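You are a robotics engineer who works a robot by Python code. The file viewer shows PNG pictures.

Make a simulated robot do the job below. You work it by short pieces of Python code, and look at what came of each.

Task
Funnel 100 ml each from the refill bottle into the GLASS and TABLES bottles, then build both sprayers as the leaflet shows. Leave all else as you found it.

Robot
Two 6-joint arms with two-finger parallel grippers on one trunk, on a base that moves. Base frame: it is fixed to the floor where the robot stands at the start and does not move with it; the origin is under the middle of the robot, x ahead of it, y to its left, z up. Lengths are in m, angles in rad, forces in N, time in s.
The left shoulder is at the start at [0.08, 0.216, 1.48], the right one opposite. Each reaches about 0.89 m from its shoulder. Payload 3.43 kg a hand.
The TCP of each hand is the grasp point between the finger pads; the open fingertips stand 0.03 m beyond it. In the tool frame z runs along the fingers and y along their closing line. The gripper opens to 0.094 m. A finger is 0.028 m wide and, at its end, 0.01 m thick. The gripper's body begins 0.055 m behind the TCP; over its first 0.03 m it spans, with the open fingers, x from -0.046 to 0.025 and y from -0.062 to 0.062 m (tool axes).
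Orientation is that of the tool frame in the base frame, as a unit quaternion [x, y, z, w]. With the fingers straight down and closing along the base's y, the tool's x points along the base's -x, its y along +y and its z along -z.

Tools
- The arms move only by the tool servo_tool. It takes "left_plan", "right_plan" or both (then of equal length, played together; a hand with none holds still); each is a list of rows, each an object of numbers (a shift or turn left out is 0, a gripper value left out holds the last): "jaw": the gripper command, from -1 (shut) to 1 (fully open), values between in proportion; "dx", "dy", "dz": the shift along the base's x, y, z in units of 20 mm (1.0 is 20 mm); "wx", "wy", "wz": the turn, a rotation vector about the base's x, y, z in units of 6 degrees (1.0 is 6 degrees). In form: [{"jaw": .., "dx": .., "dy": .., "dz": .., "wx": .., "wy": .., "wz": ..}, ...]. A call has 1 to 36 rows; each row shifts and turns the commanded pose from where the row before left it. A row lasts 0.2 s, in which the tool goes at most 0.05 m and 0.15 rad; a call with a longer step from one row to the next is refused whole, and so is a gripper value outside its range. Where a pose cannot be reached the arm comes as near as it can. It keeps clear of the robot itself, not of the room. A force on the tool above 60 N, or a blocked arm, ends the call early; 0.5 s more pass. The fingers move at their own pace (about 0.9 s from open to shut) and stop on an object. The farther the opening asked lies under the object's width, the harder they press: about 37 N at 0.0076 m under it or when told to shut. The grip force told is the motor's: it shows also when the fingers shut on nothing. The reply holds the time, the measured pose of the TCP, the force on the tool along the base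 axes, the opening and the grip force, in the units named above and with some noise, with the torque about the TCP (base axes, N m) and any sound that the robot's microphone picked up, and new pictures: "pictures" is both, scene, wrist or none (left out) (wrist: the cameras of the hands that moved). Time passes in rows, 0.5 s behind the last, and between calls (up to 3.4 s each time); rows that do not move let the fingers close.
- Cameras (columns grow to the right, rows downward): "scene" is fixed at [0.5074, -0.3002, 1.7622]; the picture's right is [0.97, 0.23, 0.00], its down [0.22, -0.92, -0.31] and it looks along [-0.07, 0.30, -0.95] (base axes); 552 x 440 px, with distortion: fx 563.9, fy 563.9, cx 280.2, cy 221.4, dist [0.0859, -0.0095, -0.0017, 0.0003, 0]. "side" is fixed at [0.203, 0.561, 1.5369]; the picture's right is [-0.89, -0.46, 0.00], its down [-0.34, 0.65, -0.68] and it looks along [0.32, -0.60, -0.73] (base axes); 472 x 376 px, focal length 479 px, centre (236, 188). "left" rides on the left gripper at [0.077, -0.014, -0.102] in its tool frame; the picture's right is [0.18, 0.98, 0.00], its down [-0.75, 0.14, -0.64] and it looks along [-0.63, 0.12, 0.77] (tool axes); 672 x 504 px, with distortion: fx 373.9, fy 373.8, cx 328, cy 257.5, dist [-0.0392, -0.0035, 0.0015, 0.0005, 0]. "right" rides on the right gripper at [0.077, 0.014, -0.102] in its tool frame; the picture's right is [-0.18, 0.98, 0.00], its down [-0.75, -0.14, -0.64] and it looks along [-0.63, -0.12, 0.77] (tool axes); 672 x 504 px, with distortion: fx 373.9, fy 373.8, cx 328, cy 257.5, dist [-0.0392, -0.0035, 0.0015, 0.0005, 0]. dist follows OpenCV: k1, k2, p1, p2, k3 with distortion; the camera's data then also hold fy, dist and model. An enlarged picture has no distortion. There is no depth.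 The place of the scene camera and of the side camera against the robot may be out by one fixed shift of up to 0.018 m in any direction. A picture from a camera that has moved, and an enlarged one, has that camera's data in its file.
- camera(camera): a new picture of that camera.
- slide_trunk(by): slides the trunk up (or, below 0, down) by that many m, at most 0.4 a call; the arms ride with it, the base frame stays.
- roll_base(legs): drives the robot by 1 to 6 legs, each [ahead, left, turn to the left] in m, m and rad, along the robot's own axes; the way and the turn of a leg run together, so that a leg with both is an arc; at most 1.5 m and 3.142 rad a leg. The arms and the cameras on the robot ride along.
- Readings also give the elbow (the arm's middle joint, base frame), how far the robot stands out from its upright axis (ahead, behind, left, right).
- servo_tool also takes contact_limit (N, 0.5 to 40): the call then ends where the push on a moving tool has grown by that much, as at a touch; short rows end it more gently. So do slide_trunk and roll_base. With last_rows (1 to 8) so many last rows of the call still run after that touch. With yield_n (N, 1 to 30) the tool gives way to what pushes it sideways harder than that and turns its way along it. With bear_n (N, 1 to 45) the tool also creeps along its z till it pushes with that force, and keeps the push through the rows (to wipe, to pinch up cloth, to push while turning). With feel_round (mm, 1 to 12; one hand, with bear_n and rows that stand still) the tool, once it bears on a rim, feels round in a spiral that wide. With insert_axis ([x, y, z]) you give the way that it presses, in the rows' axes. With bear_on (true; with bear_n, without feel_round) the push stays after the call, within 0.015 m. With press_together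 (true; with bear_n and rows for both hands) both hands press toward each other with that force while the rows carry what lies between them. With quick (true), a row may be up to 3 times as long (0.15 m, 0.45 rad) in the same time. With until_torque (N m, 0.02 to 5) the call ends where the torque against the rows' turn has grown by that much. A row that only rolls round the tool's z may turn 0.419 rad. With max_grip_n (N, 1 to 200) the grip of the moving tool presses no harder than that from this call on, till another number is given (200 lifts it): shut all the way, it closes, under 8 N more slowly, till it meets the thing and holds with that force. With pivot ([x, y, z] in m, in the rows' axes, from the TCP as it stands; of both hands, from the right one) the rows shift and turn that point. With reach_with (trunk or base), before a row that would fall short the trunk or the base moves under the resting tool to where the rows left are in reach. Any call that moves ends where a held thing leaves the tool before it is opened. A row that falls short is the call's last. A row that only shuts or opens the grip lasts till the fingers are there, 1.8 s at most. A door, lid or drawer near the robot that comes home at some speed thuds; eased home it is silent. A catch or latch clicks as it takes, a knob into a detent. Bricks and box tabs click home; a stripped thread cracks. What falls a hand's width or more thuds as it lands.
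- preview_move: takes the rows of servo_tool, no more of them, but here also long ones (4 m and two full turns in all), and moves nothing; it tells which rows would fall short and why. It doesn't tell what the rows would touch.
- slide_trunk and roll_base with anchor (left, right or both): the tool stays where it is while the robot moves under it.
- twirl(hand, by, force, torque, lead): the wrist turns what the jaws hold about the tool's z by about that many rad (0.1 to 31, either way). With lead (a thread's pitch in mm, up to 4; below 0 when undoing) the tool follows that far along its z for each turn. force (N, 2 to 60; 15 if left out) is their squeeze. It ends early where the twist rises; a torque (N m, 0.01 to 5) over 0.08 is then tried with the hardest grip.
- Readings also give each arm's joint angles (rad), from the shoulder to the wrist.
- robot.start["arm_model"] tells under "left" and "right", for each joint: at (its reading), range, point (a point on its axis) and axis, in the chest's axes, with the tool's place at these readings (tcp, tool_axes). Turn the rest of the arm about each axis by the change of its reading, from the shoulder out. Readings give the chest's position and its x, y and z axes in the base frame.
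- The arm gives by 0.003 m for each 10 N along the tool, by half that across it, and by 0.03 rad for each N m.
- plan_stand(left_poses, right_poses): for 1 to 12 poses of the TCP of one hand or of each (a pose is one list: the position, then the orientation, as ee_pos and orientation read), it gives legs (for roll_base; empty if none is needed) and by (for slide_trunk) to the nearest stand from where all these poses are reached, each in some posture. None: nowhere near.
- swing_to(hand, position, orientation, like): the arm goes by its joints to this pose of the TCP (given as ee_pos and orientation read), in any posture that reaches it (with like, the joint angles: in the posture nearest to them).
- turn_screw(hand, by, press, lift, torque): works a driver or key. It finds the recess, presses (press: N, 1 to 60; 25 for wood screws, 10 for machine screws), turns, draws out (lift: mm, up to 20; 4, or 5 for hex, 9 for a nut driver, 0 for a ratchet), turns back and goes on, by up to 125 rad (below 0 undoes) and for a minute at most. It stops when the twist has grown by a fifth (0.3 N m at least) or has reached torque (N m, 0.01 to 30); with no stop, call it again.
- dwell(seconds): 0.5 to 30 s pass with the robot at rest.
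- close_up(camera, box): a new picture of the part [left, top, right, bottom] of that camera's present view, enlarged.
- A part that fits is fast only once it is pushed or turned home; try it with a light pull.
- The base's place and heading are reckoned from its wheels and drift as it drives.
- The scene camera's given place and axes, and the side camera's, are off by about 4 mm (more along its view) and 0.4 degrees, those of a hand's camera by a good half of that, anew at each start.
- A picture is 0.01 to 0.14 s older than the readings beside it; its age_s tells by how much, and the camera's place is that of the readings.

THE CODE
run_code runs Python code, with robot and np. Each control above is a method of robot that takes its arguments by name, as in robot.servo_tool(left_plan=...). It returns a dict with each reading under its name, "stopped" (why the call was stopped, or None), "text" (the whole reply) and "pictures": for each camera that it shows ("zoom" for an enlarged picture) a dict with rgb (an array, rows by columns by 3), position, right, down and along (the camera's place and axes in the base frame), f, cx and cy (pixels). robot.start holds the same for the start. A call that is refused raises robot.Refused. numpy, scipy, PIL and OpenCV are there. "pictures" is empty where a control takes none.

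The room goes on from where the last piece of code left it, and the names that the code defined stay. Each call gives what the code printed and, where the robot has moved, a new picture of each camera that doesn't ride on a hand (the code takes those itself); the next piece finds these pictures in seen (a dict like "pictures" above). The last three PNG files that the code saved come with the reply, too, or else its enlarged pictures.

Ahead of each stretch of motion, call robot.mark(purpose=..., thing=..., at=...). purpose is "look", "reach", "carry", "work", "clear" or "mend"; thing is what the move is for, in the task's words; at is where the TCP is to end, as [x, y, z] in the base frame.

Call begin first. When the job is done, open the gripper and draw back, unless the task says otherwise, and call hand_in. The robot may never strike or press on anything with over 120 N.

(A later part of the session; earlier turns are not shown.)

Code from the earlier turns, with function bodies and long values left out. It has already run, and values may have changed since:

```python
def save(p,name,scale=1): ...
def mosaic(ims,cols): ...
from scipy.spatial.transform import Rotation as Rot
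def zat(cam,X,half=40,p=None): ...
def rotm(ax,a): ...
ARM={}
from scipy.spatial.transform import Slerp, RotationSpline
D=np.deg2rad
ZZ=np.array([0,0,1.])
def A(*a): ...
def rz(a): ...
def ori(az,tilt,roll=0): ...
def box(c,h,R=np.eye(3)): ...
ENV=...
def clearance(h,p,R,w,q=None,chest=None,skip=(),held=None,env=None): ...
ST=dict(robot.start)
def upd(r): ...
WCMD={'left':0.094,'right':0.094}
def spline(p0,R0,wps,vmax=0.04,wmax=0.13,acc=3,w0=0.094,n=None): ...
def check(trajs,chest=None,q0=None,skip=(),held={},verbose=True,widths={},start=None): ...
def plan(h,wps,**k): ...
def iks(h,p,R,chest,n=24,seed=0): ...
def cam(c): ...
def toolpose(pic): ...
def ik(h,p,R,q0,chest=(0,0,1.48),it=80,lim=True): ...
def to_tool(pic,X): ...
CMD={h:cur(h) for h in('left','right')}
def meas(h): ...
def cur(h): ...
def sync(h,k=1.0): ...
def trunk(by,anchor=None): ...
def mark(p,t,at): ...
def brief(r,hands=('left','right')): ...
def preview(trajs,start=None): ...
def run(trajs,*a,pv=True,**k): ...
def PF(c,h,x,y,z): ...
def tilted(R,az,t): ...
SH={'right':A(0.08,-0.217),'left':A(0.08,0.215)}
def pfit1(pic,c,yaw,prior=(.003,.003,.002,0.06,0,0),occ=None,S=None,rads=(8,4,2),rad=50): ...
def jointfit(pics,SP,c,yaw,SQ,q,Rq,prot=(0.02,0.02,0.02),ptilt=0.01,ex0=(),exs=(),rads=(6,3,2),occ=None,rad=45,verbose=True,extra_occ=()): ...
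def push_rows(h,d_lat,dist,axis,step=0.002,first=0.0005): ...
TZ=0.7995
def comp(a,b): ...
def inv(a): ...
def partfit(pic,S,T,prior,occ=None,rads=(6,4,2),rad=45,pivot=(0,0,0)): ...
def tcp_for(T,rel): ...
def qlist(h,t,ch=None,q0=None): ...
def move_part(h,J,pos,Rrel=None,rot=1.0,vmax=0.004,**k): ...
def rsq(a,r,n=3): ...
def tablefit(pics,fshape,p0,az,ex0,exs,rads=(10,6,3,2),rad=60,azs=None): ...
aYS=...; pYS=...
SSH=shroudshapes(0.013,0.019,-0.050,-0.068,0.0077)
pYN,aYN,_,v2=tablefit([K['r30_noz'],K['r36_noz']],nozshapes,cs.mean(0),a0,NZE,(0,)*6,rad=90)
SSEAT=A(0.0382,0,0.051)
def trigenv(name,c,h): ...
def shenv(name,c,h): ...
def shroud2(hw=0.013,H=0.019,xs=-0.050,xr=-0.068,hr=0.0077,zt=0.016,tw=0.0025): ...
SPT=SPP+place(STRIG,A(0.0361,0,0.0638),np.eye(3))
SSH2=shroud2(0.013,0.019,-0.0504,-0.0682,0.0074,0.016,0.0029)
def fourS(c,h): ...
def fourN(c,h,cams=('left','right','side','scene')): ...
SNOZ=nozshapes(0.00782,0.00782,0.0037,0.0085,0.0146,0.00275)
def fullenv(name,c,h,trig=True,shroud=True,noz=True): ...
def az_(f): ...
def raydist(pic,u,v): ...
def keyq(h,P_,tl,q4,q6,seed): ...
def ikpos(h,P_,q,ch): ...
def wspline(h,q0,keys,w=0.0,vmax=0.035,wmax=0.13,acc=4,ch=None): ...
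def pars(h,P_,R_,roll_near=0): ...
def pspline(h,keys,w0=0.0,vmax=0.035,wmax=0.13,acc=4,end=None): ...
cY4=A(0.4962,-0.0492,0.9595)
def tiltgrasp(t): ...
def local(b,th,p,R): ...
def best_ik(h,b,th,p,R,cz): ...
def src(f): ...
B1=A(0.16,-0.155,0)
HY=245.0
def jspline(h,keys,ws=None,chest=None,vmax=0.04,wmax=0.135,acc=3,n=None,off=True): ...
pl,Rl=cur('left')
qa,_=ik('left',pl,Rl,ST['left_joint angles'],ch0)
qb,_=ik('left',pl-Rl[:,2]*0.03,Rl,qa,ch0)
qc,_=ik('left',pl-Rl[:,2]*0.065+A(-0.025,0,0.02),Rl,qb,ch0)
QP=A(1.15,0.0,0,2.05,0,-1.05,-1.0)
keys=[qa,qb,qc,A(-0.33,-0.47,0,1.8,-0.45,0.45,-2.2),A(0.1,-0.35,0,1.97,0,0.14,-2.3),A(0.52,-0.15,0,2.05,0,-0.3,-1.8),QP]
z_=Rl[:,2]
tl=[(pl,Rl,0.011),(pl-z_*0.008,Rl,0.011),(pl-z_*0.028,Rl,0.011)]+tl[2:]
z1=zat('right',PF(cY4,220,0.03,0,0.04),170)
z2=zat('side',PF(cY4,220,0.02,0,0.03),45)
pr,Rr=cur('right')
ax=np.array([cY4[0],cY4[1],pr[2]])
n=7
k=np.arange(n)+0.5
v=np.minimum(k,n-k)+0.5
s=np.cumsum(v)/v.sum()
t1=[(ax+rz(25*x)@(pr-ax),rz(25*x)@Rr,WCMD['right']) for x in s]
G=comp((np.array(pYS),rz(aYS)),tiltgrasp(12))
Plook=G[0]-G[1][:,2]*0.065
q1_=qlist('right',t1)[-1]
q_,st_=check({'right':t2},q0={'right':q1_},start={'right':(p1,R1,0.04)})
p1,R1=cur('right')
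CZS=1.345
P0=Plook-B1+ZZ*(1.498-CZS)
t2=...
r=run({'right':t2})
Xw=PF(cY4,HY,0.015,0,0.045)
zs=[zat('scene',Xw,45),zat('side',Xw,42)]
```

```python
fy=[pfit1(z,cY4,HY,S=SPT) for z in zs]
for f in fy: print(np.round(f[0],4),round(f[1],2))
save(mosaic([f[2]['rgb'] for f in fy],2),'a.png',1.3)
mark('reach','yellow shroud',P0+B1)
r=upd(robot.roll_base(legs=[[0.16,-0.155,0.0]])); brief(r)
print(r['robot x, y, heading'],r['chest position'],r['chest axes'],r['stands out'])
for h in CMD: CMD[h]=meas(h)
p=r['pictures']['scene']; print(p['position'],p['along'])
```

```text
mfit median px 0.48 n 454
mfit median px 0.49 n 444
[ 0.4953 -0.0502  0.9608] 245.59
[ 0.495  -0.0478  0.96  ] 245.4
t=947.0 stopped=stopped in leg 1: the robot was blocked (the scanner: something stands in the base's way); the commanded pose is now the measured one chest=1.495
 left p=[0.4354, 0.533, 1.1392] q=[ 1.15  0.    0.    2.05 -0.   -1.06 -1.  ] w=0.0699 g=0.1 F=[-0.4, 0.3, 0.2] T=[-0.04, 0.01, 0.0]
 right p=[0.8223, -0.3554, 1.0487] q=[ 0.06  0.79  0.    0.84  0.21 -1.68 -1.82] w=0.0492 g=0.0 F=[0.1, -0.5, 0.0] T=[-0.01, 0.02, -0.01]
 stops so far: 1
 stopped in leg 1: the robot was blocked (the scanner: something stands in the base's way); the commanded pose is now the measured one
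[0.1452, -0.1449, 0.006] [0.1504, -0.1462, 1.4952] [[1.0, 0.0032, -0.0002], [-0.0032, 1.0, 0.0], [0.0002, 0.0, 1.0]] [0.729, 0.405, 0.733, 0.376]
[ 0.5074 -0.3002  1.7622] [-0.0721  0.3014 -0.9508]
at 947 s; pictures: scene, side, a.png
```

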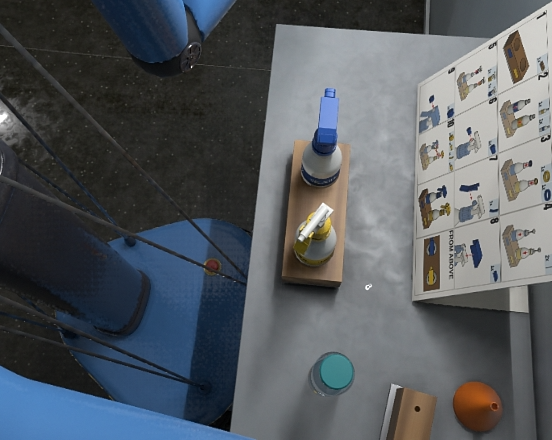

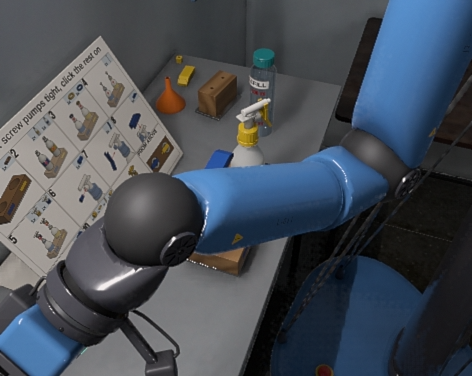

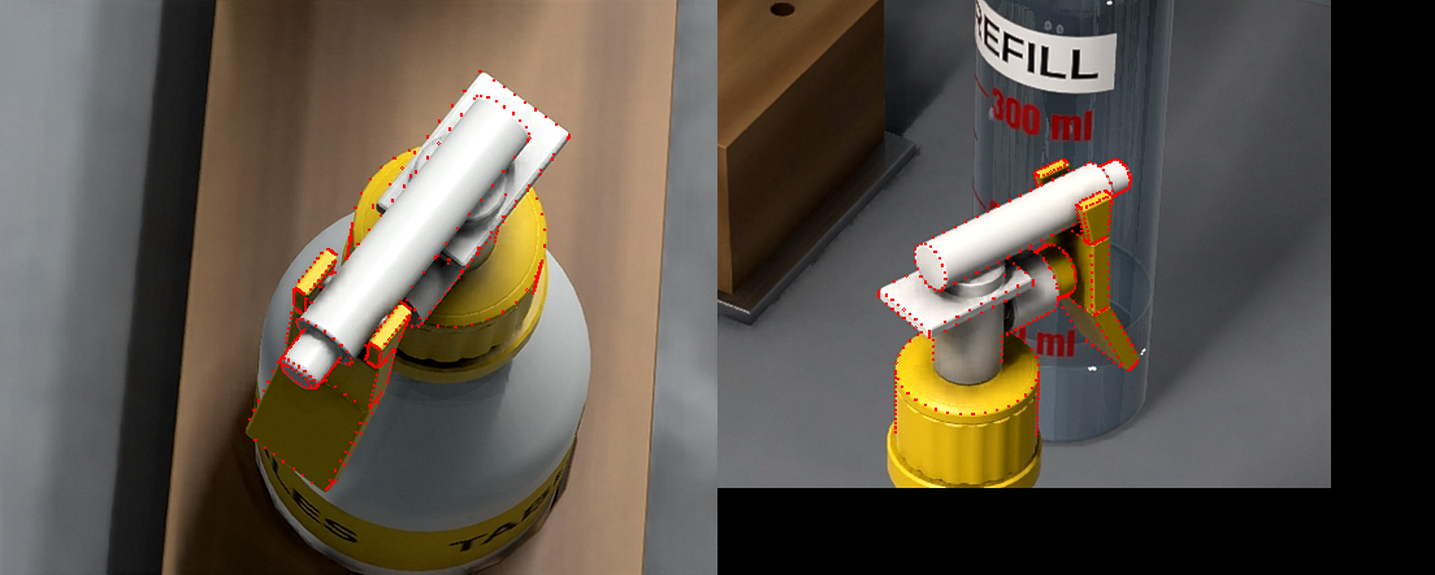

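```python
RCH=rz(np.rad2deg(0.0032))
def fk(h,q,chest=(0,0,1.48),full=False):
    m=ARM[h]; R=RCH.copy(); t=np.array(chest,float); pts=[];axs=[]
    for i in range(7):
        pts.append(R@m['pt'][i]+t); axs.append(R@m['ax'][i])
        if i!=2:
            Ri=rotm(m['ax'][i],q[i]-m['at'][i]); t=t+R@(m['pt'][i]-Ri@m['pt'][i]); R=R@Ri
    p=R@m['tcp']+t; Rt=R@m['R']
    return (p,Rt,np.array(pts),np.array(axs)) if full else (p,Rt)
r=robot.camera(camera='right'); upd(r)
print(ST['robot x, y, heading'],ST['chest position'],ST['chest axes'])
CH=np.array(ST['chest position'])
for h in SH: SH[h]=fk(h,ST[h+'_joint angles'],CH,True)[2][1][:2]; print(h,SH[h],np.round((fk(h,ST[h+'_joint angles'],CH)[0]-meas(h)[0])*1000,1))
HY=245.5
for cz in (1.36,1.34,1.32,1.30):
    print(cz,[np.round(q,2) for q in iks('right',G[0]+A(0.004,0,0),G[1],A(CH[0],CH[1],cz),n=6)])
for t in (0,8,12,16,20):
    Rn=ori(15.7,t); pn=A(pYN[0],pYN[1],TZ+0.0045+0.014*np.sin(D(t)))-0.03*Rn[:,2]
    for cz in np.arange(1.4,1.1,-0.01):
        q,e=ik('right',pn,Rn,A(0,0.9,0,0.5,0,-1.2,0),A(CH[0],CH[1],cz))
        if e<1e-3 and q[3]>0.4: print('nozzle tilt',t,round(cz,2),np.round(q,2),clearance('right',pn,Rn,0.04,q,A(CH[0],CH[1],cz),skip=('ynozzle','table','yshroud'))[:2]); break
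pic=cam('right'); save(pic,'a.png',1.5)
```

```text
[0.1452, -0.1449, 0.006] [0.1504, -0.1462, 1.4952] [[1.0, 0.0032, -0.0002], [-0.0032, 1.0, 0.0], [0.0002, 0.0, 1.0]]
right [ 0.2308 -0.3615] [ 1.4  0.7 -0.4]
left [0.2294 0.0698] [ 1.   1.6 -1. ]
1.36 []
1.34 [array([ 0.06,  0.99,  0.  ,  0.25,  0.21, -1.3 , -1.88])]
1.32 [array([ 0.06,  0.89,  0.  ,  0.53,  0.2 , -1.47, -1.85])]
1.3 [array([ 0.06,  0.85,  0.  ,  0.66,  0.2 , -1.57, -1.83])]
nozzle tilt 0 1.2 [ 0.07  1.13  0.    0.43  0.   -1.56 -0.34] [(0.0336, 'wall', 'motor'), (0.0767, 'rcap', 'elbow')]
nozzle tilt 8 1.29 [ 0.09  0.97  0.    0.47  0.05 -1.31 -0.37] [(0.0464, 'wall', 'motor'), (0.0892, 'holder', 'cam')]
nozzle tilt 12 1.32 [ 0.1   0.91  0.    0.5   0.08 -1.21 -0.39] [(0.0531, 'wall', 'motor'), (0.0842, 'holder', 'cam')]
nozzle tilt 16 1.35 [ 0.11  0.87  0.    0.47  0.12 -1.08 -0.42] [(0.0599, 'wall', 'motor'), (0.0801, 'holder', 'cam')]
nozzle tilt 20 1.37 [ 0.12  0.81  0.    0.49  0.16 -0.99 -0.46] [(0.0668, 'wall', 'finger'), (0.0771, 'holder', 'cam')]
at 954 s; pictures: a.png
```

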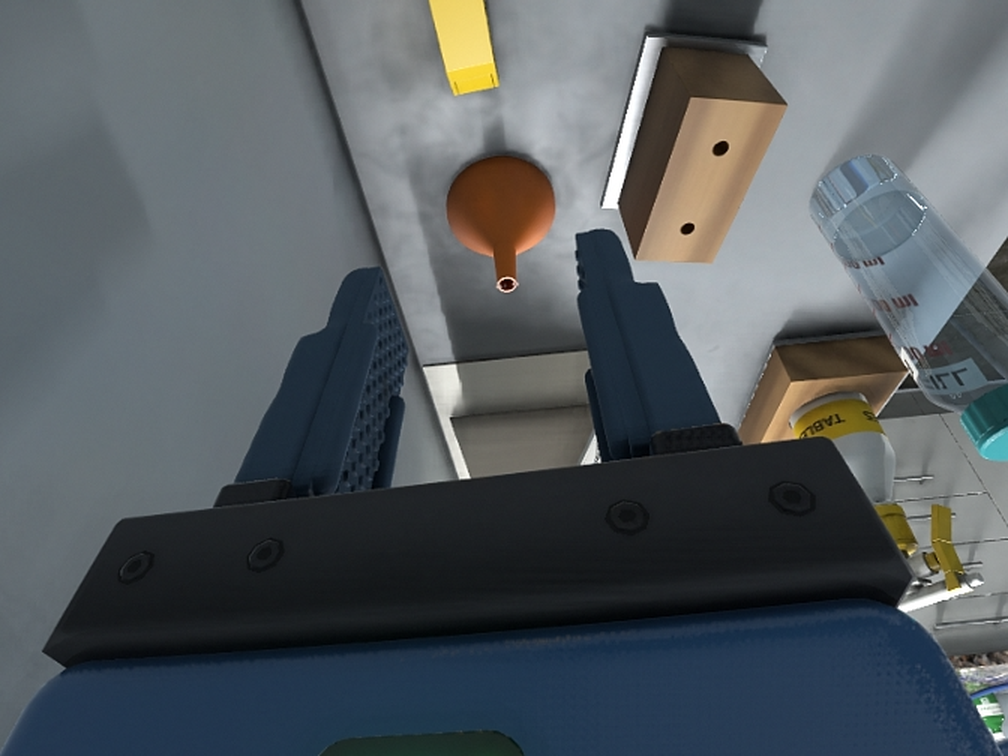

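```python
by=-0.165
for h in ('left','right'):
    p,R=cur(h); print(h,clearance(h,p+ZZ*by,R,WCMD[h],np.array(ST[h+'_joint angles']),CH+ZZ*by)[:4])
mark('reach','yellow shroud',cur('right')[0]+ZZ*by)
r=trunk(by)
TS0=(np.array(pYS),rz(aYS))
z=zat('right',comp(TS0,(A(-0.034,0,0.01),np.eye(3)))[0],130)
TS1,v=partfit(z,SSH,TS0,(0.006,0.006,0,0,0,0.08),rad=110,pivot=(-0.034,0,0.01))
print(np.round(TS1[0],4),np.rad2deg(np.arctan2(TS1[1][1,0],TS1[1][0,0])))
save(mosaic([v,cam('right')['rgb']],2),'a.png',1.4)
```

```text
left [(0.1297, 'bpumpn', 'fore'), (0.1305, 'bpumpt2', 'fore'), (0.1319, 'Gbody', 'elbow'), (0.1337, 'rack', 'elbow')]
right [(0.0334, 'yshroud', 'finger'), (0.0513, 'table', 'finger'), (0.0541, 'holder', 'finger'), (0.0671, 'ynozzle', 'finger')]
t=956.9 stopped=None chest=1.331
 left p=[0.4351, 0.5336, 0.9733] q=[ 1.15  0.    0.    2.05 -0.   -1.06 -1.  ] w=0.0699 g=0.2 F=[0.1, -0.7, 0.1] T=[-0.02, 0.0, -0.02]
 right p=[0.8236, -0.3554, 0.8843] q=[ 0.06  0.79  0.    0.84  0.21 -1.68 -1.82] w=0.0492 g=0.1 F=[0.3, 0.1, 0.1] T=[0.01, -0.01, -0.03]
 stops so far: 1
  off left [-0.3  0.6 -2. ]
  off right [ 1.3  0.  -0.5]
mfit median px 0.49 n 75
[ 0.8359 -0.3787  0.7995] -78.25287064725295
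at 958 s; pictures: scene, side, a.png
```

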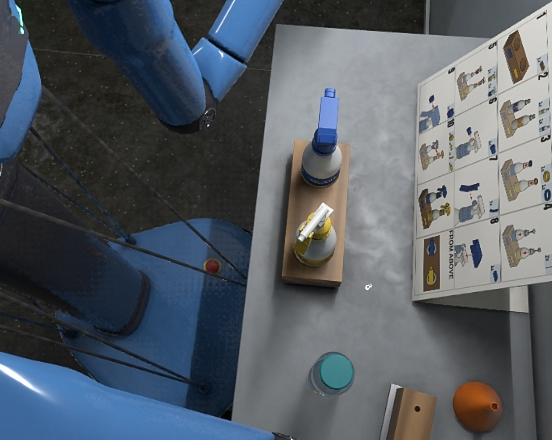

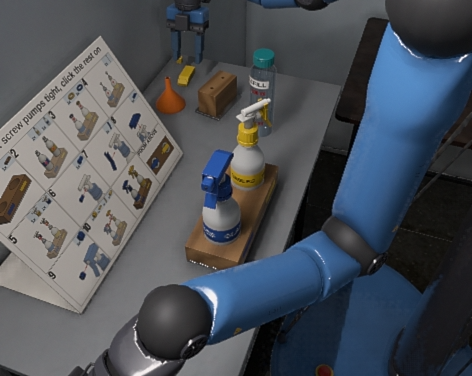

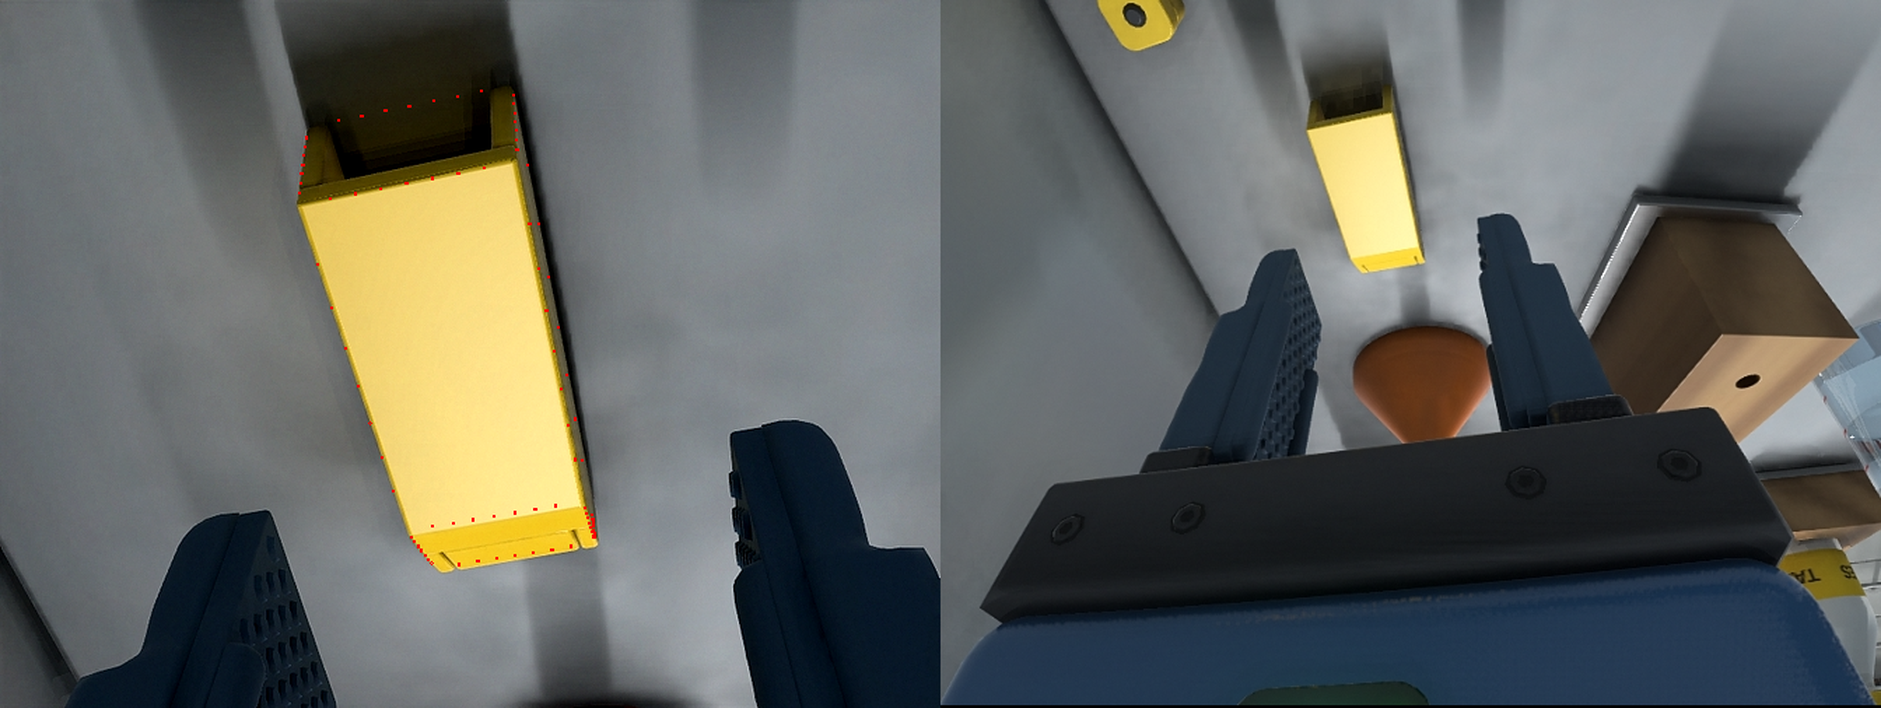

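```python
zn=zat('right',A(pYN[0],pYN[1]+0.002,TZ+0.008),55)
TN0=(A(pYN[0],pYN[1]+0.002,TZ),rz(aYN)); TN1,vn=partfit(zn,SNOZ,TN0,(0.006,0.006,0,0,0,0.15),rad=80,pivot=(0,0,0.008))
print('nozzle',np.round(TN1[0],4),np.rad2deg(np.arctan2(TN1[1][1,0],TN1[1][0,0])))
G=comp(TS1,tiltgrasp(12)); G=(G[0]+G[1][:,1]*0.0008,G[1])
t=plan('right',[(G[0]+ZZ*0.022,G[1],0.044),(G[0],G[1],0.04)],vmax=0.016,acc=2)
ENV['yshroud']=box(comp(TS1,(A(-0.034,0,0.0095),np.eye(3)))[0],(0.034,0.013,0.0095),TS1[1])
check({'right':t})
mark('reach','yellow shroud',G[0])
r=run({'right':t},free=False)
z=zat('right',comp(TS1,(A(-0.03,0,0.01),np.eye(3)))[0],150)
TS2,v=partfit(z,SSH,TS1,(0.004,0.004,0,0,0,0.05),rad=40,pivot=(-0.034,0,0.01))
print(np.round(TS2[0],4),np.rad2deg(np.arctan2(TS2[1][1,0],TS2[1][0,0])))
rel=comp(inv(toolpose(z)),TS2); print('in tool',np.round(rel[0]*1000,1),np.round(rel[1],3), 'middle',np.round(to_tool(z,comp(TS2,(A(-0.036,0,0.01),np.eye(3)))[0])*1000,1))
save(mosaic([v,vn],2),'a.png',1.4)
```

```text
mfit median px 0.69 n 90
nozzle [ 0.8896 -0.4057  0.7995] 105.39562263553955
rows 5 {'right': {'err': 0.0, 'dq': 0.08, 'marg': 0.27, 'err_i': 4, 'dq_i': 1, 'j': (3, 4)}} armarm (0.3113, 'leftupper', 'rightupper', 0)
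  near: [('r', 'table', 0.0025, 'finger', 4), ('r', 'yshroud', 0.0062, 'finger', 4), ('r', 'ynozzle', 0.0541, 'finger', 4), ('r', 'holder', 0.0542, 'body', 4)]
  q: {'right': array([ 0.05,  0.88,  0.  ,  0.52,  0.2 , -1.45, -1.85])}
t=963.9 stopped=None chest=1.331
 right p=[0.8301, -0.3516, 0.8321] q=[ 0.05  0.89  0.    0.48  0.21 -1.43 -1.87] w=0.0443 g=0.0 F=[-0.6, -0.3, 0.7] T=[-0.03, 0.02, -0.01]
 stops so far: 1
  off(mm,deg) right [ 1.1 -1.9 -2.7] [ 0.18 -0.16  0.07]
mfit median px 0.60 n 73
[ 0.8372 -0.3805  0.7995] -78.49182027432781
in tool [33.7 -0.2 27.4] [[ 0.978  0.001 -0.209]
 [ 0.001 -1.     0.001]
 [-0.209 -0.002 -0.978]] middle [-3.6 -0.2 25.2]
at 964 s; pictures: scene, side, a.png
```

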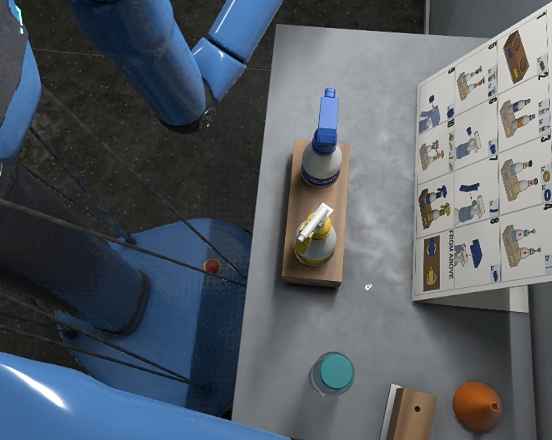

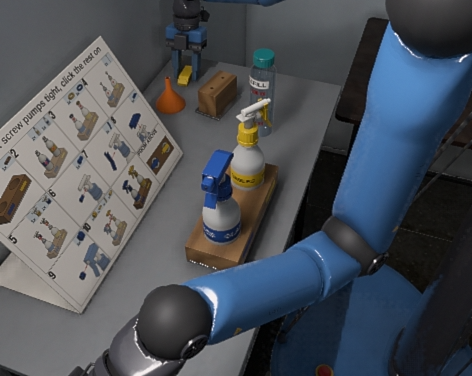

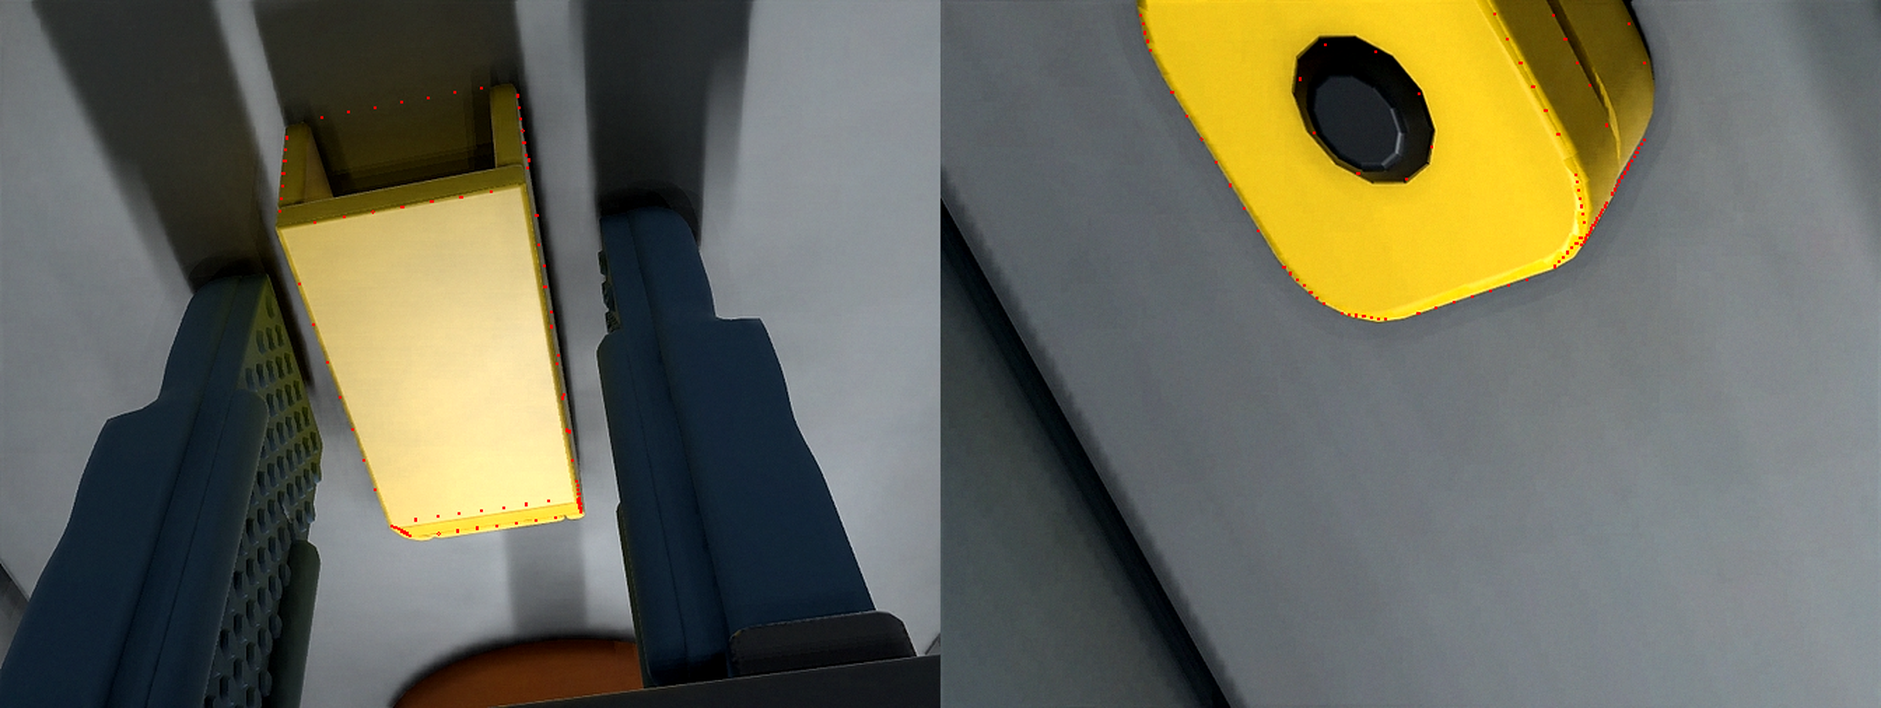

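```python
p,R=cur('right')
r=run({'right':[(p+ZZ*0.0018,R,0.0),(p+ZZ*0.0018,R,0.0)]},free=False,max_grip_n=200)
z=zat('right',comp(TS1,(A(-0.03,0,0.01),np.eye(3)))[0],150)
TS3,v=partfit(z,SSH,TS2,(0.004,0.004,0,0,0,0.05),rad=40,pivot=(-0.034,0,0.01))
print(np.round(TS3[0],4),np.rad2deg(np.arctan2(TS3[1][1,0],TS3[1][0,0])))
relS=comp(inv(toolpose(z)),TS3); print('in tool',np.round(relS[0]*1000,1),np.round(relS[1],3))
print(np.round(toolpose(z)[0],4),np.round(meas('right')[0],4),np.round(cur('right')[0],4))
save(v,'a.png',1.4)
```

```text
t=968.6 stopped=None chest=1.331
 right p=[0.8299, -0.3513, 0.8344] q=[ 0.05  0.88  0.    0.5   0.21 -1.44 -1.86] w=0.0256 g=37.5 F=[0.2, -0.5, 0.6] T=[0.0, 0.01, -0.01]
 stops so far: 1
  off(mm,deg) right [ 0.9 -1.6 -2.2] [ 0.18 -0.16  0.07]
mfit median px 0.76 n 45
[ 0.8363 -0.3775  0.7995] -79.87523360001971
in tool [33.2 -0.4 29.5] [[ 0.977  0.025 -0.214]
 [ 0.026 -1.    -0.001]
 [-0.214 -0.005 -0.977]]
[ 0.8307 -0.3519  0.8354] [ 0.8299 -0.3513  0.8344] [ 0.829  -0.3497  0.8366]
at 969 s; pictures: scene, side, a.png
```

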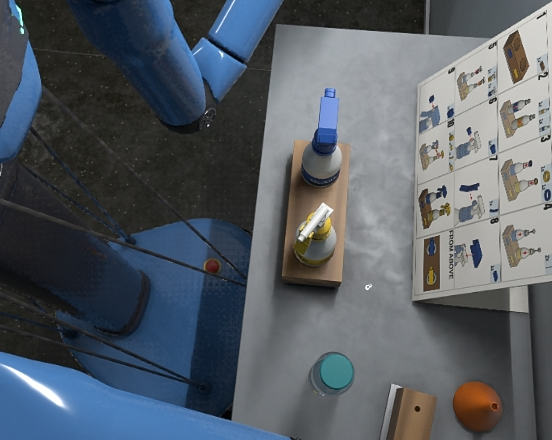

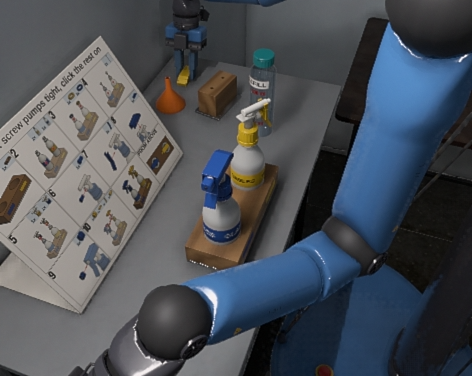

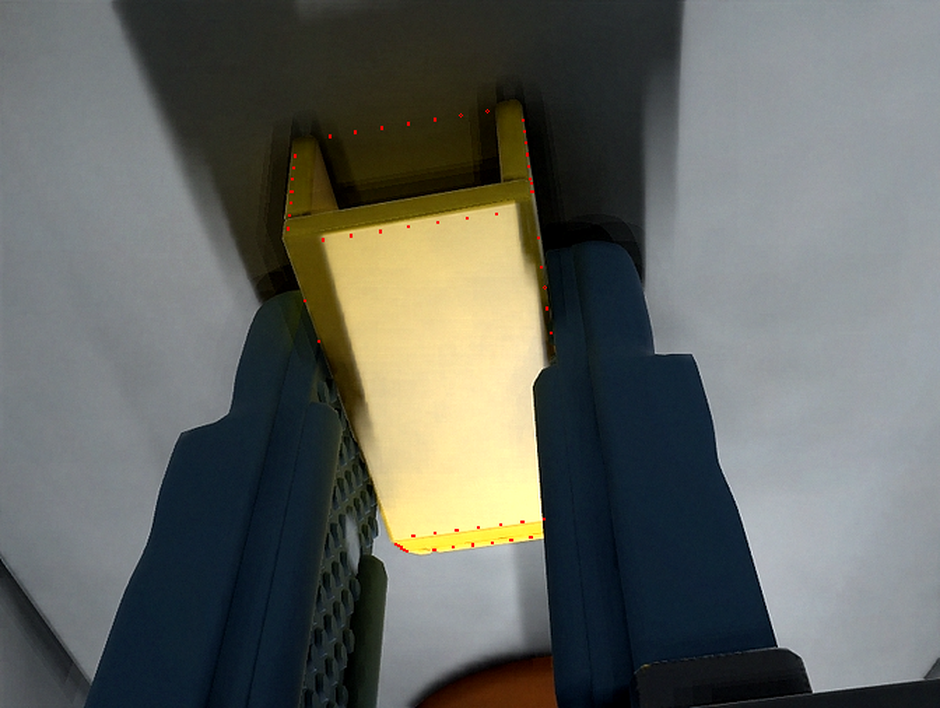

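```python
relS=(A(0.0332,-0.0004,0.0297),rel[1])
ENV.pop('yshroud',None)
mark('carry','yellow shroud',cur('right')[0]+ZZ*0.175)
r=trunk(0.175)
sync('right')
cY5=A(0.4955,-0.0475,0.9595); fullenv('ypump',cY5,HY,shroud=False,noz=False)
Th=(PF(cY5,HY,*(np.array(SSEAT)+A(0,0,0.021))),rz(HY)); H=tcp_for(Th,relS); print(np.round(H[0],4))
held=np.array([relS[0]+relS[1]@A(x,y,z) for x in (0,-0.02,-0.045,-0.068) for y in (-0.013,0,0.013) for z in (0,0.019)])
p,R=cur('right'); Rm=Slerp([0,1],Rot.from_matrix([R,H[1]]))
t=plan('right',[(A(0.74,-0.265,1.065),Rm(0.3).as_matrix()),(A(0.58,-0.115,1.082),Rm(0.85).as_matrix()),(H[0]+A(0.012,-0.01,0.008),H[1]),(H[0],H[1])],acc=4)
check({'right':t},held={'right':held}); print(preview({'right':t}))
```

```text
t=971.8 stopped=None chest=1.505
 left p=[0.4367, 0.5331, 1.1482] q=[ 1.15  0.    0.    2.06 -0.   -1.06 -1.  ] w=0.0699 g=0.1 F=[0.1, 0.2, -0.2] T=[-0.02, 0.0, 0.01]
 right p=[0.8308, -0.3512, 1.0088] q=[ 0.05  0.88  0.    0.5   0.21 -1.44 -1.86] w=0.0255 g=37.2 F=[-0.5, 0.4, 0.7] T=[0.03, -0.04, -0.01]
 stops so far: 1
  off left [ 1.4 -0.2  0. ]
  off right [ 1.8 -1.5 -1.7]
[ 0.4902 -0.0582  1.0675]
rows 15 {'right': {'err': 0.0, 'dq': 0.21, 'marg': 0.07, 'err_i': 14, 'dq_i': 2, 'j': (5, 8)}} armarm (0.1756, 'leftelbow', 'rightbody', 14)
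  near: [('r', 'ypump2', 0.006, 'held', 14), ('r', 'ypumpt', 0.007, 'held', 14), ('r', 'ypump3', 0.021, 'held', 14), ('r', 'ypumpt2', 0.0413, 'held', 14), ('r', 'rcap', 0.0778, 'held', 8), ('r', 'wall', 0.082, 'body', 0), ('r', 'ypump', 0.0881, 'held', 10)]
  q: {'right': array([-0.83,  0.07,  0.  ,  2.  ,  0.07, -1.87, -0.28])}
every row is in reach
at 972 s; pictures: scene, side
```

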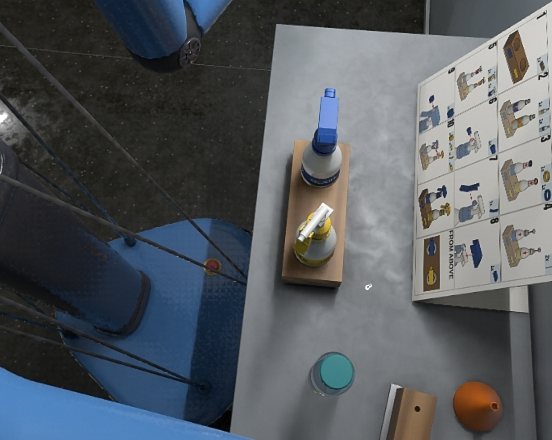

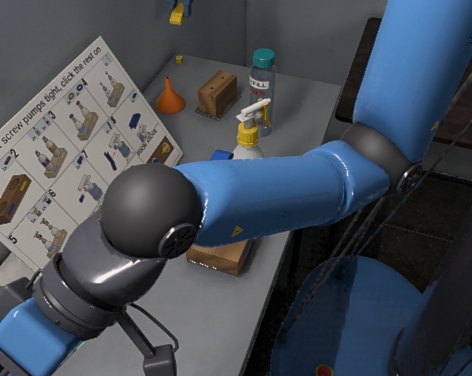

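```python
H=(H[0]+ZZ*0.001,H[1])
t=plan('right',[(A(0.74,-0.265,1.065),Rm(0.3).as_matrix()),(A(0.58,-0.115,1.083),Rm(0.85).as_matrix()),(H[0]+A(0.012,-0.01,0.009),H[1]),(H[0],H[1])],acc=4)
mark('carry','yellow shroud',H[0])
r=run({'right':t})
def threeS(c,h):
    Xw=PF(c,h,0.01,0,0.058); return [zat('right',PF(c,h,0.027,0,0.064),150),zat('side',Xw,38),zat('scene',Xw,40)]
ps=threeS(cY5,HY)
Tq=comp(meas('right'),relS)
J=jointfit(ps[:2],SPT,cY5,HY,SSH2,Tq[0],Tq[1],rad=60)
print(np.round(np.rad2deg(Rot.from_matrix(J['Rrel']).as_rotvec()),2))
save(mosaic(J['views']+[ps[2]['rgb']],3),'a.png',0.98)
```

```text
t=976.1 stopped=None chest=1.505
 right p=[0.4886, -0.0592, 1.0694] q=[-0.83  0.08  0.    2.01  0.07 -1.89 -0.28] w=0.0255 g=37.3 F=[0.0, 0.2, 0.3] T=[0.01, 0.01, -0.02]
 stops so far: 1
  off(mm,deg) right [-1.6 -1.   0.9] [-0.02  0.15 -0.18]
first rel [ 1.2 -0.7  1.2] [np.float64(0.25), np.float64(0.26)] pic shifts [[-0.4, -0.5, -0.3], [-0.4, -0.5, 0.3]]
mfit median px 0.48 n 880
pump [ 0.4948 -0.0476  0.9604] 245.72 up [-0.0038 -0.0005  1.    ] | part in pump frame mm [39.6   0.21 74.72] extras []
[-0.07  0.5  -0.46]
at 977 s; pictures: scene, side, a.png
```

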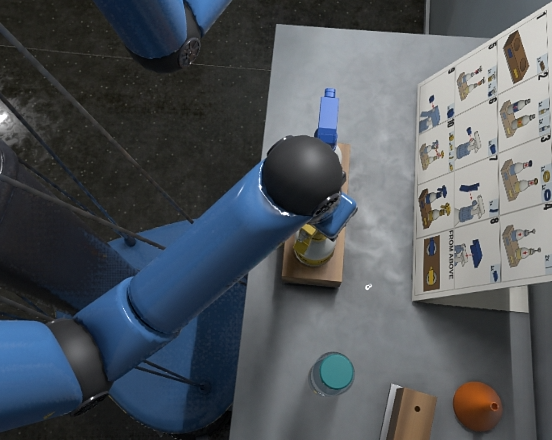

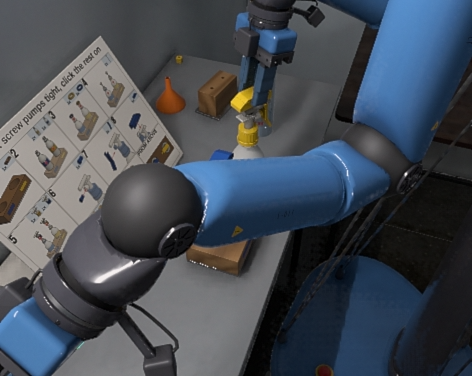

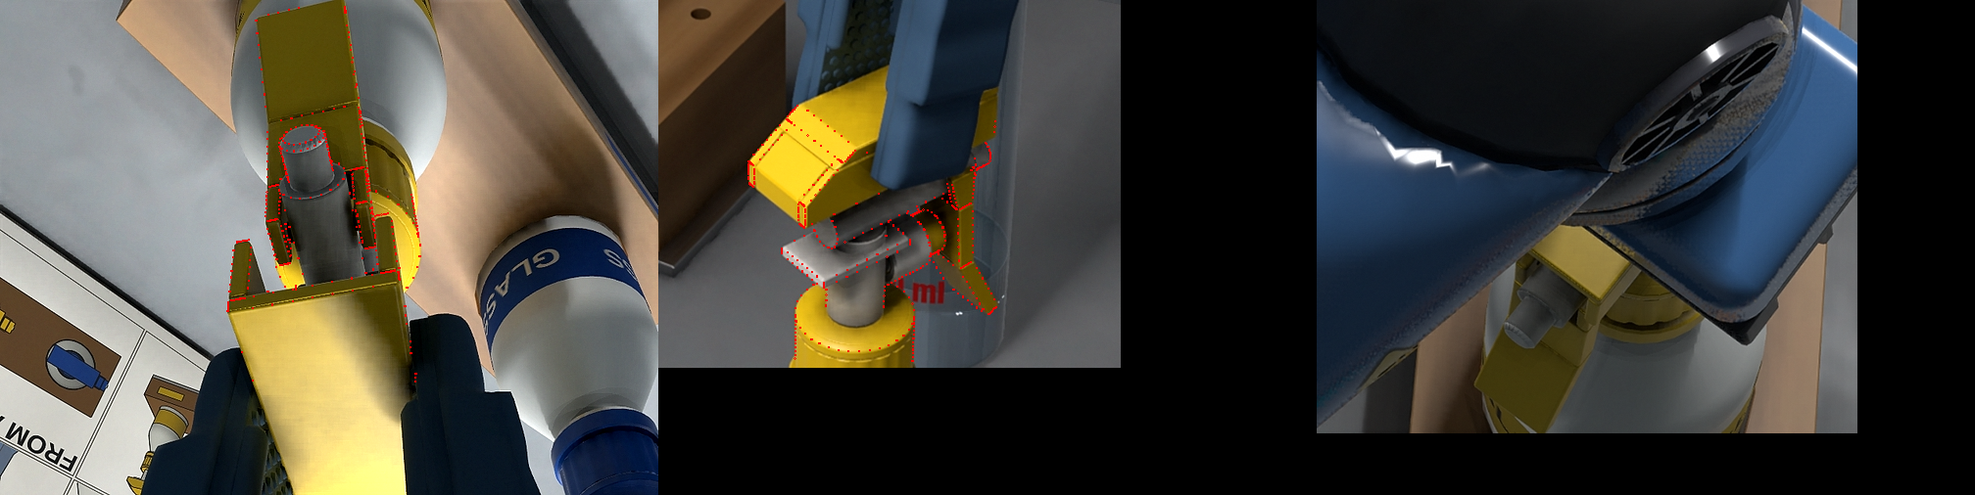

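```python
tq,Rq=move_part('right',J,A(SSEAT[0],0,0.0678),vmax=0.004,contact_limit=3.5)
ps=threeS(J['c'],J['yaw'])
J=jointfit(ps[:2],SPT,J['c'],J['yaw'],SSH2,tq,Rq,rad=30)
print(np.round(np.rad2deg(Rot.from_matrix(J['Rrel']).as_rotvec()),2))
save(mosaic(J['views'],2),'a.png',1.45)
```

```text
t=981.6 stopped=None chest=1.505
 right p=[0.4882, -0.0571, 1.0616] q=[-0.83  0.07  0.    1.99  0.06 -1.87 -0.29] w=0.0255 g=36.7 F=[0.3, 0.8, 0.1] T=[0.02, -0.01, 0.0]
 stops so far: 1
  off(mm,deg) right [-1.8 -0.3 -0. ] [-0.   -0.23 -0.11]
first rel [ 0.5  0.3 -0.4] [np.float64(0.08), np.float64(0.08)] pic shifts [[-0.1, -1.1, -0.5], [0.1, 0.0, 0.0]]
mfit median px 0.48 n 808
pump [ 0.4949 -0.048   0.9603] 245.74 up [-0.0032  0.0014  1.    ] | part in pump frame mm [37.86  0.33 67.18] extras []
[0.24 0.24 0.26]
at 982 s; pictures: scene, side, a.png
```

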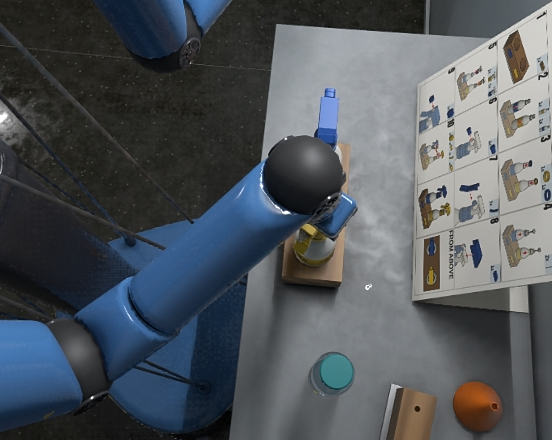

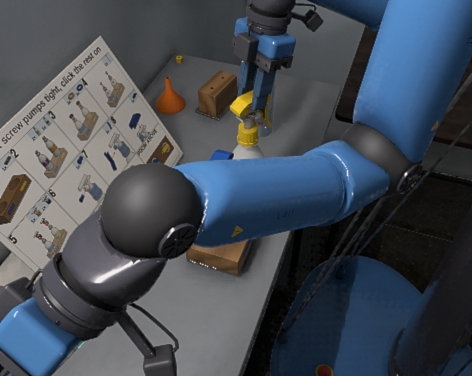

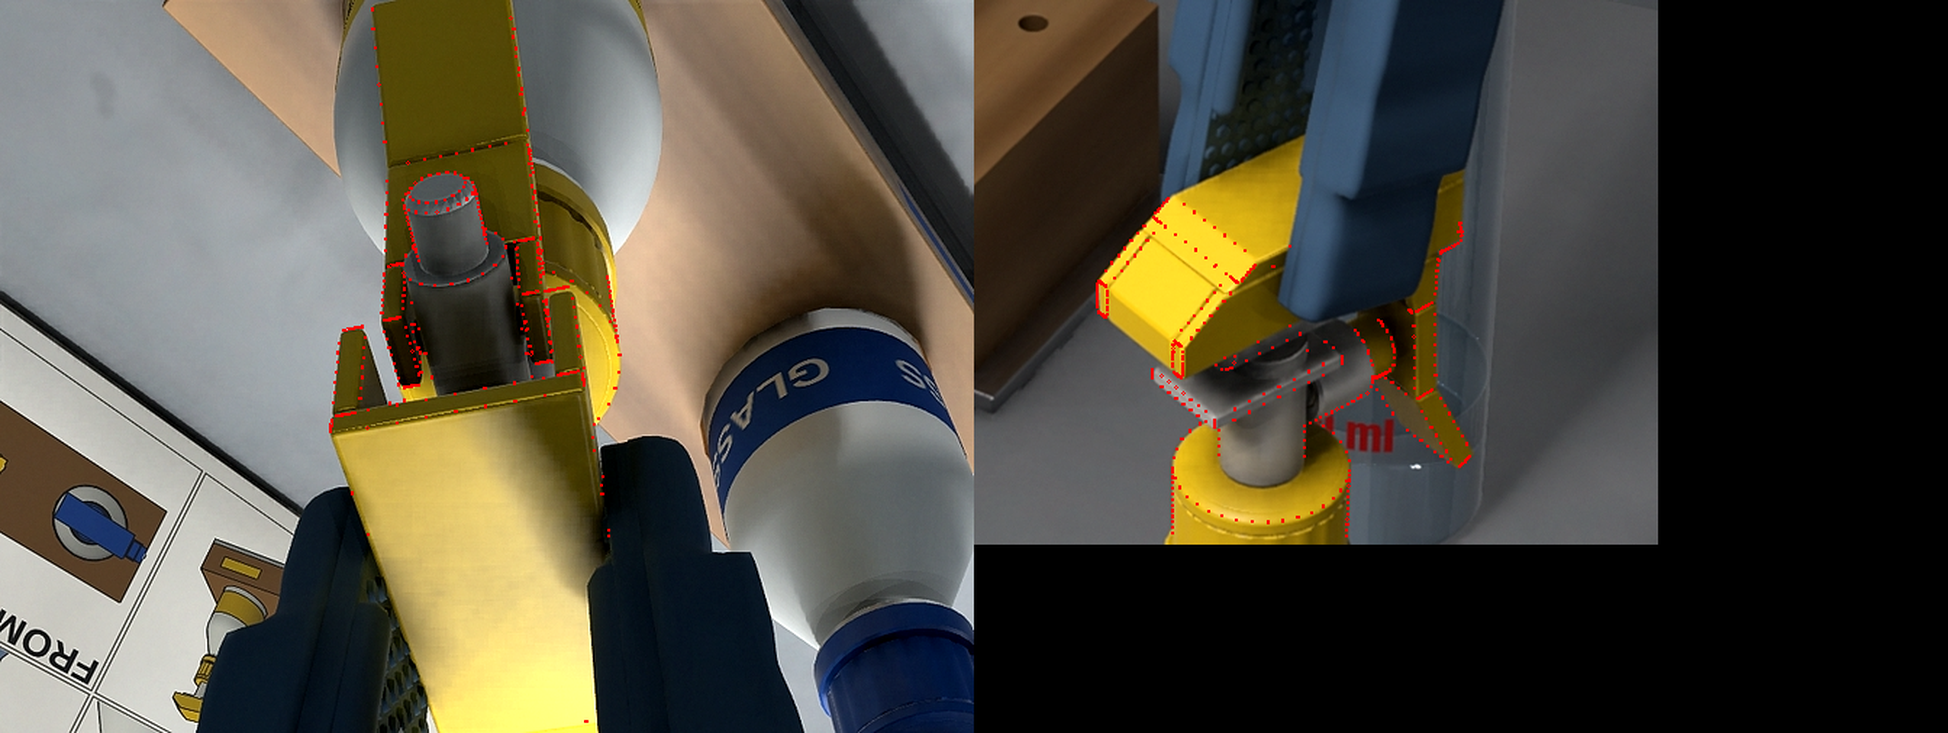

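```python
up=J['Rc'][:,2]; dl=J['Rc']@A(SSEAT[0]-J['rel'][0],-J['rel'][1],0)
mark('work','yellow shroud',meas('right')[0]-ZZ*0.0162)
r=run({'right':push_rows('right',dl,0.0075,-up,step=0.0015,first=0.0003)},contact_limit=3.5,free=False)
ps=threeS(J['c'],J['yaw'])
J=jointfit(ps[:2],SPT,J['c'],J['yaw'],SSH2,J['q']+dl-up*0.0075,J['Rq'],rad=30)
print(np.round(np.rad2deg(Rot.from_matrix(J['Rrel']).as_rotvec()),2))
save(mosaic(J['views'],2),'a.png',1.45)
```

```text
t=984.3 stopped=None chest=1.505
 right p=[0.4889, -0.0565, 1.0546] q=[-0.84  0.07  0.    1.97  0.06 -1.84 -0.29] w=0.0255 g=37.1 F=[0.4, -0.7, -0.5] T=[0.01, 0.03, 0.0]
 stops so far: 1
  off(mm,deg) right [-0.7  0.5  0.5] [-0.   -0.23 -0.11]
first rel [-0.3  0.6 -0.2] [np.float64(0.05), np.float64(0.05)] pic shifts [[-1.0, 0.0, -0.3], [0.2, 0.2, -0.1]]
mfit median px 0.48 n 735
pump [ 0.4946 -0.0476  0.9602] 245.46 up [-0.0033  0.0026  1.    ] | part in pump frame mm [37.78 -0.69 59.37] extras []
[0.17 0.41 0.31]
at 985 s; pictures: scene, side, a.png
```

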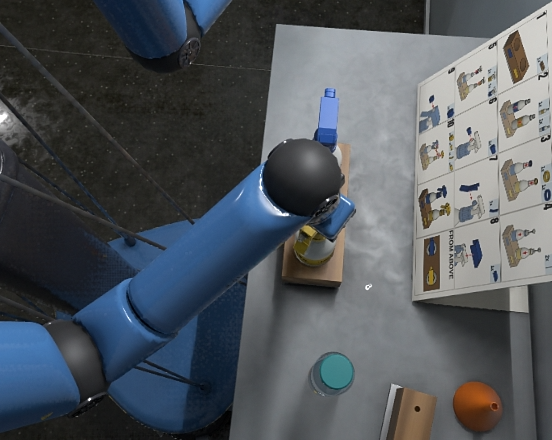

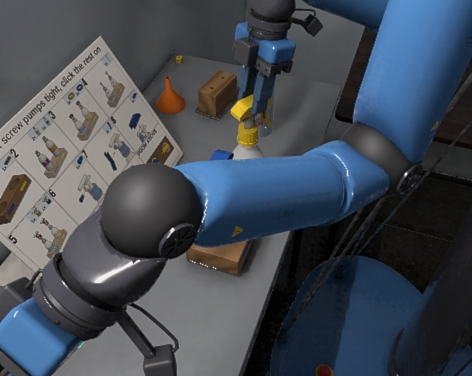

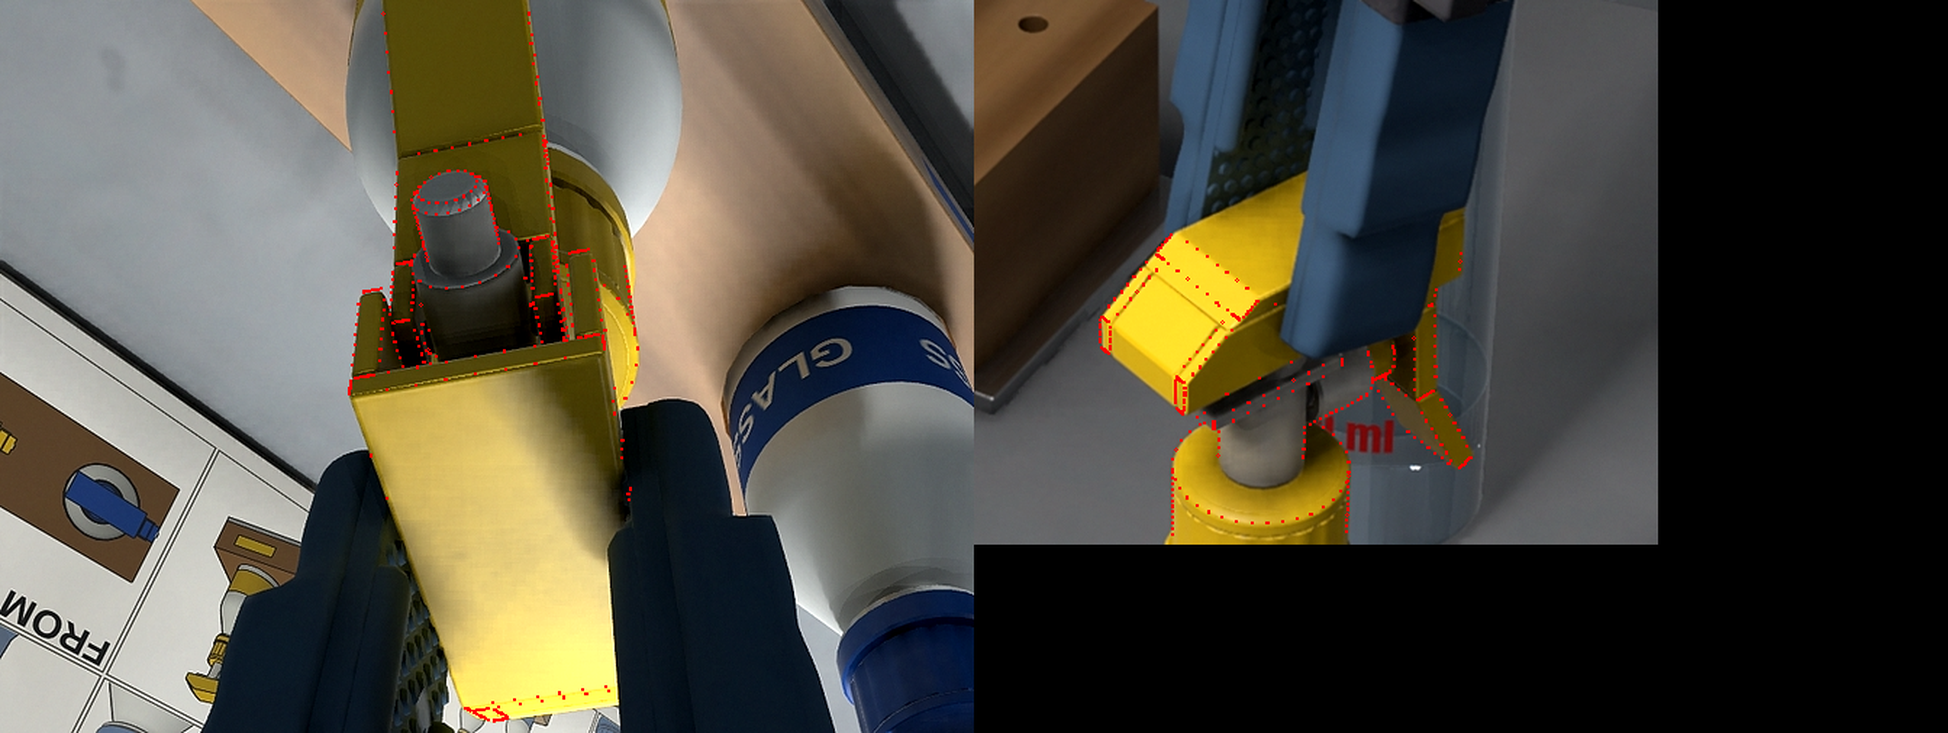

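```python
up=J['Rc'][:,2]; dl=J['Rc']@A(SSEAT[0]-J['rel'][0],0.00075,0)
r=run({'right':push_rows('right',dl,0.0135,-up,step=0.0013,first=0.0003)},contact_limit=14,free=False)
ps=threeS(J['c'],J['yaw'])
J=jointfit(ps[:2],SPT,J['c'],J['yaw'],SSH2,J['c']+J['Rc']@np.array(SSEAT),J['Rq'],rad=30)
print(np.round(np.rad2deg(Rot.from_matrix(J['Rrel']).as_rotvec()),2))
save(mosaic(J['views'],2),'a.png',1.45)
```

```text
t=991.6 stopped=None chest=1.504
 right p=[0.4904, -0.0559, 1.0452] q=[-0.83  0.06  0.    1.95  0.06 -1.81 -0.29] w=0.0255 g=36.1 F=[-1.3, -0.8, 10.7] T=[0.15, -0.08, 0.0]
 heard: snap
 stops so far: 1
  off(mm,deg) right [0.3 1.8 4.6] [ 0.32 -0.31 -0.04]
first rel [ 0.4 -0.3  0.1] [np.float64(0.05), np.float64(0.05)] pic shifts [[0.3, 0.0, 0.1], [0.7, 0.5, -0.2]]
mfit median px 0.50 n 609
pump [ 0.4949 -0.0473  0.9605] 245.46 up [0.0004 0.0032 1.    ] | part in pump frame mm [38.17  0.25 50.62] extras []
[0.34 1.03 0.26]
at 992 s; pictures: scene, side, a.png
```

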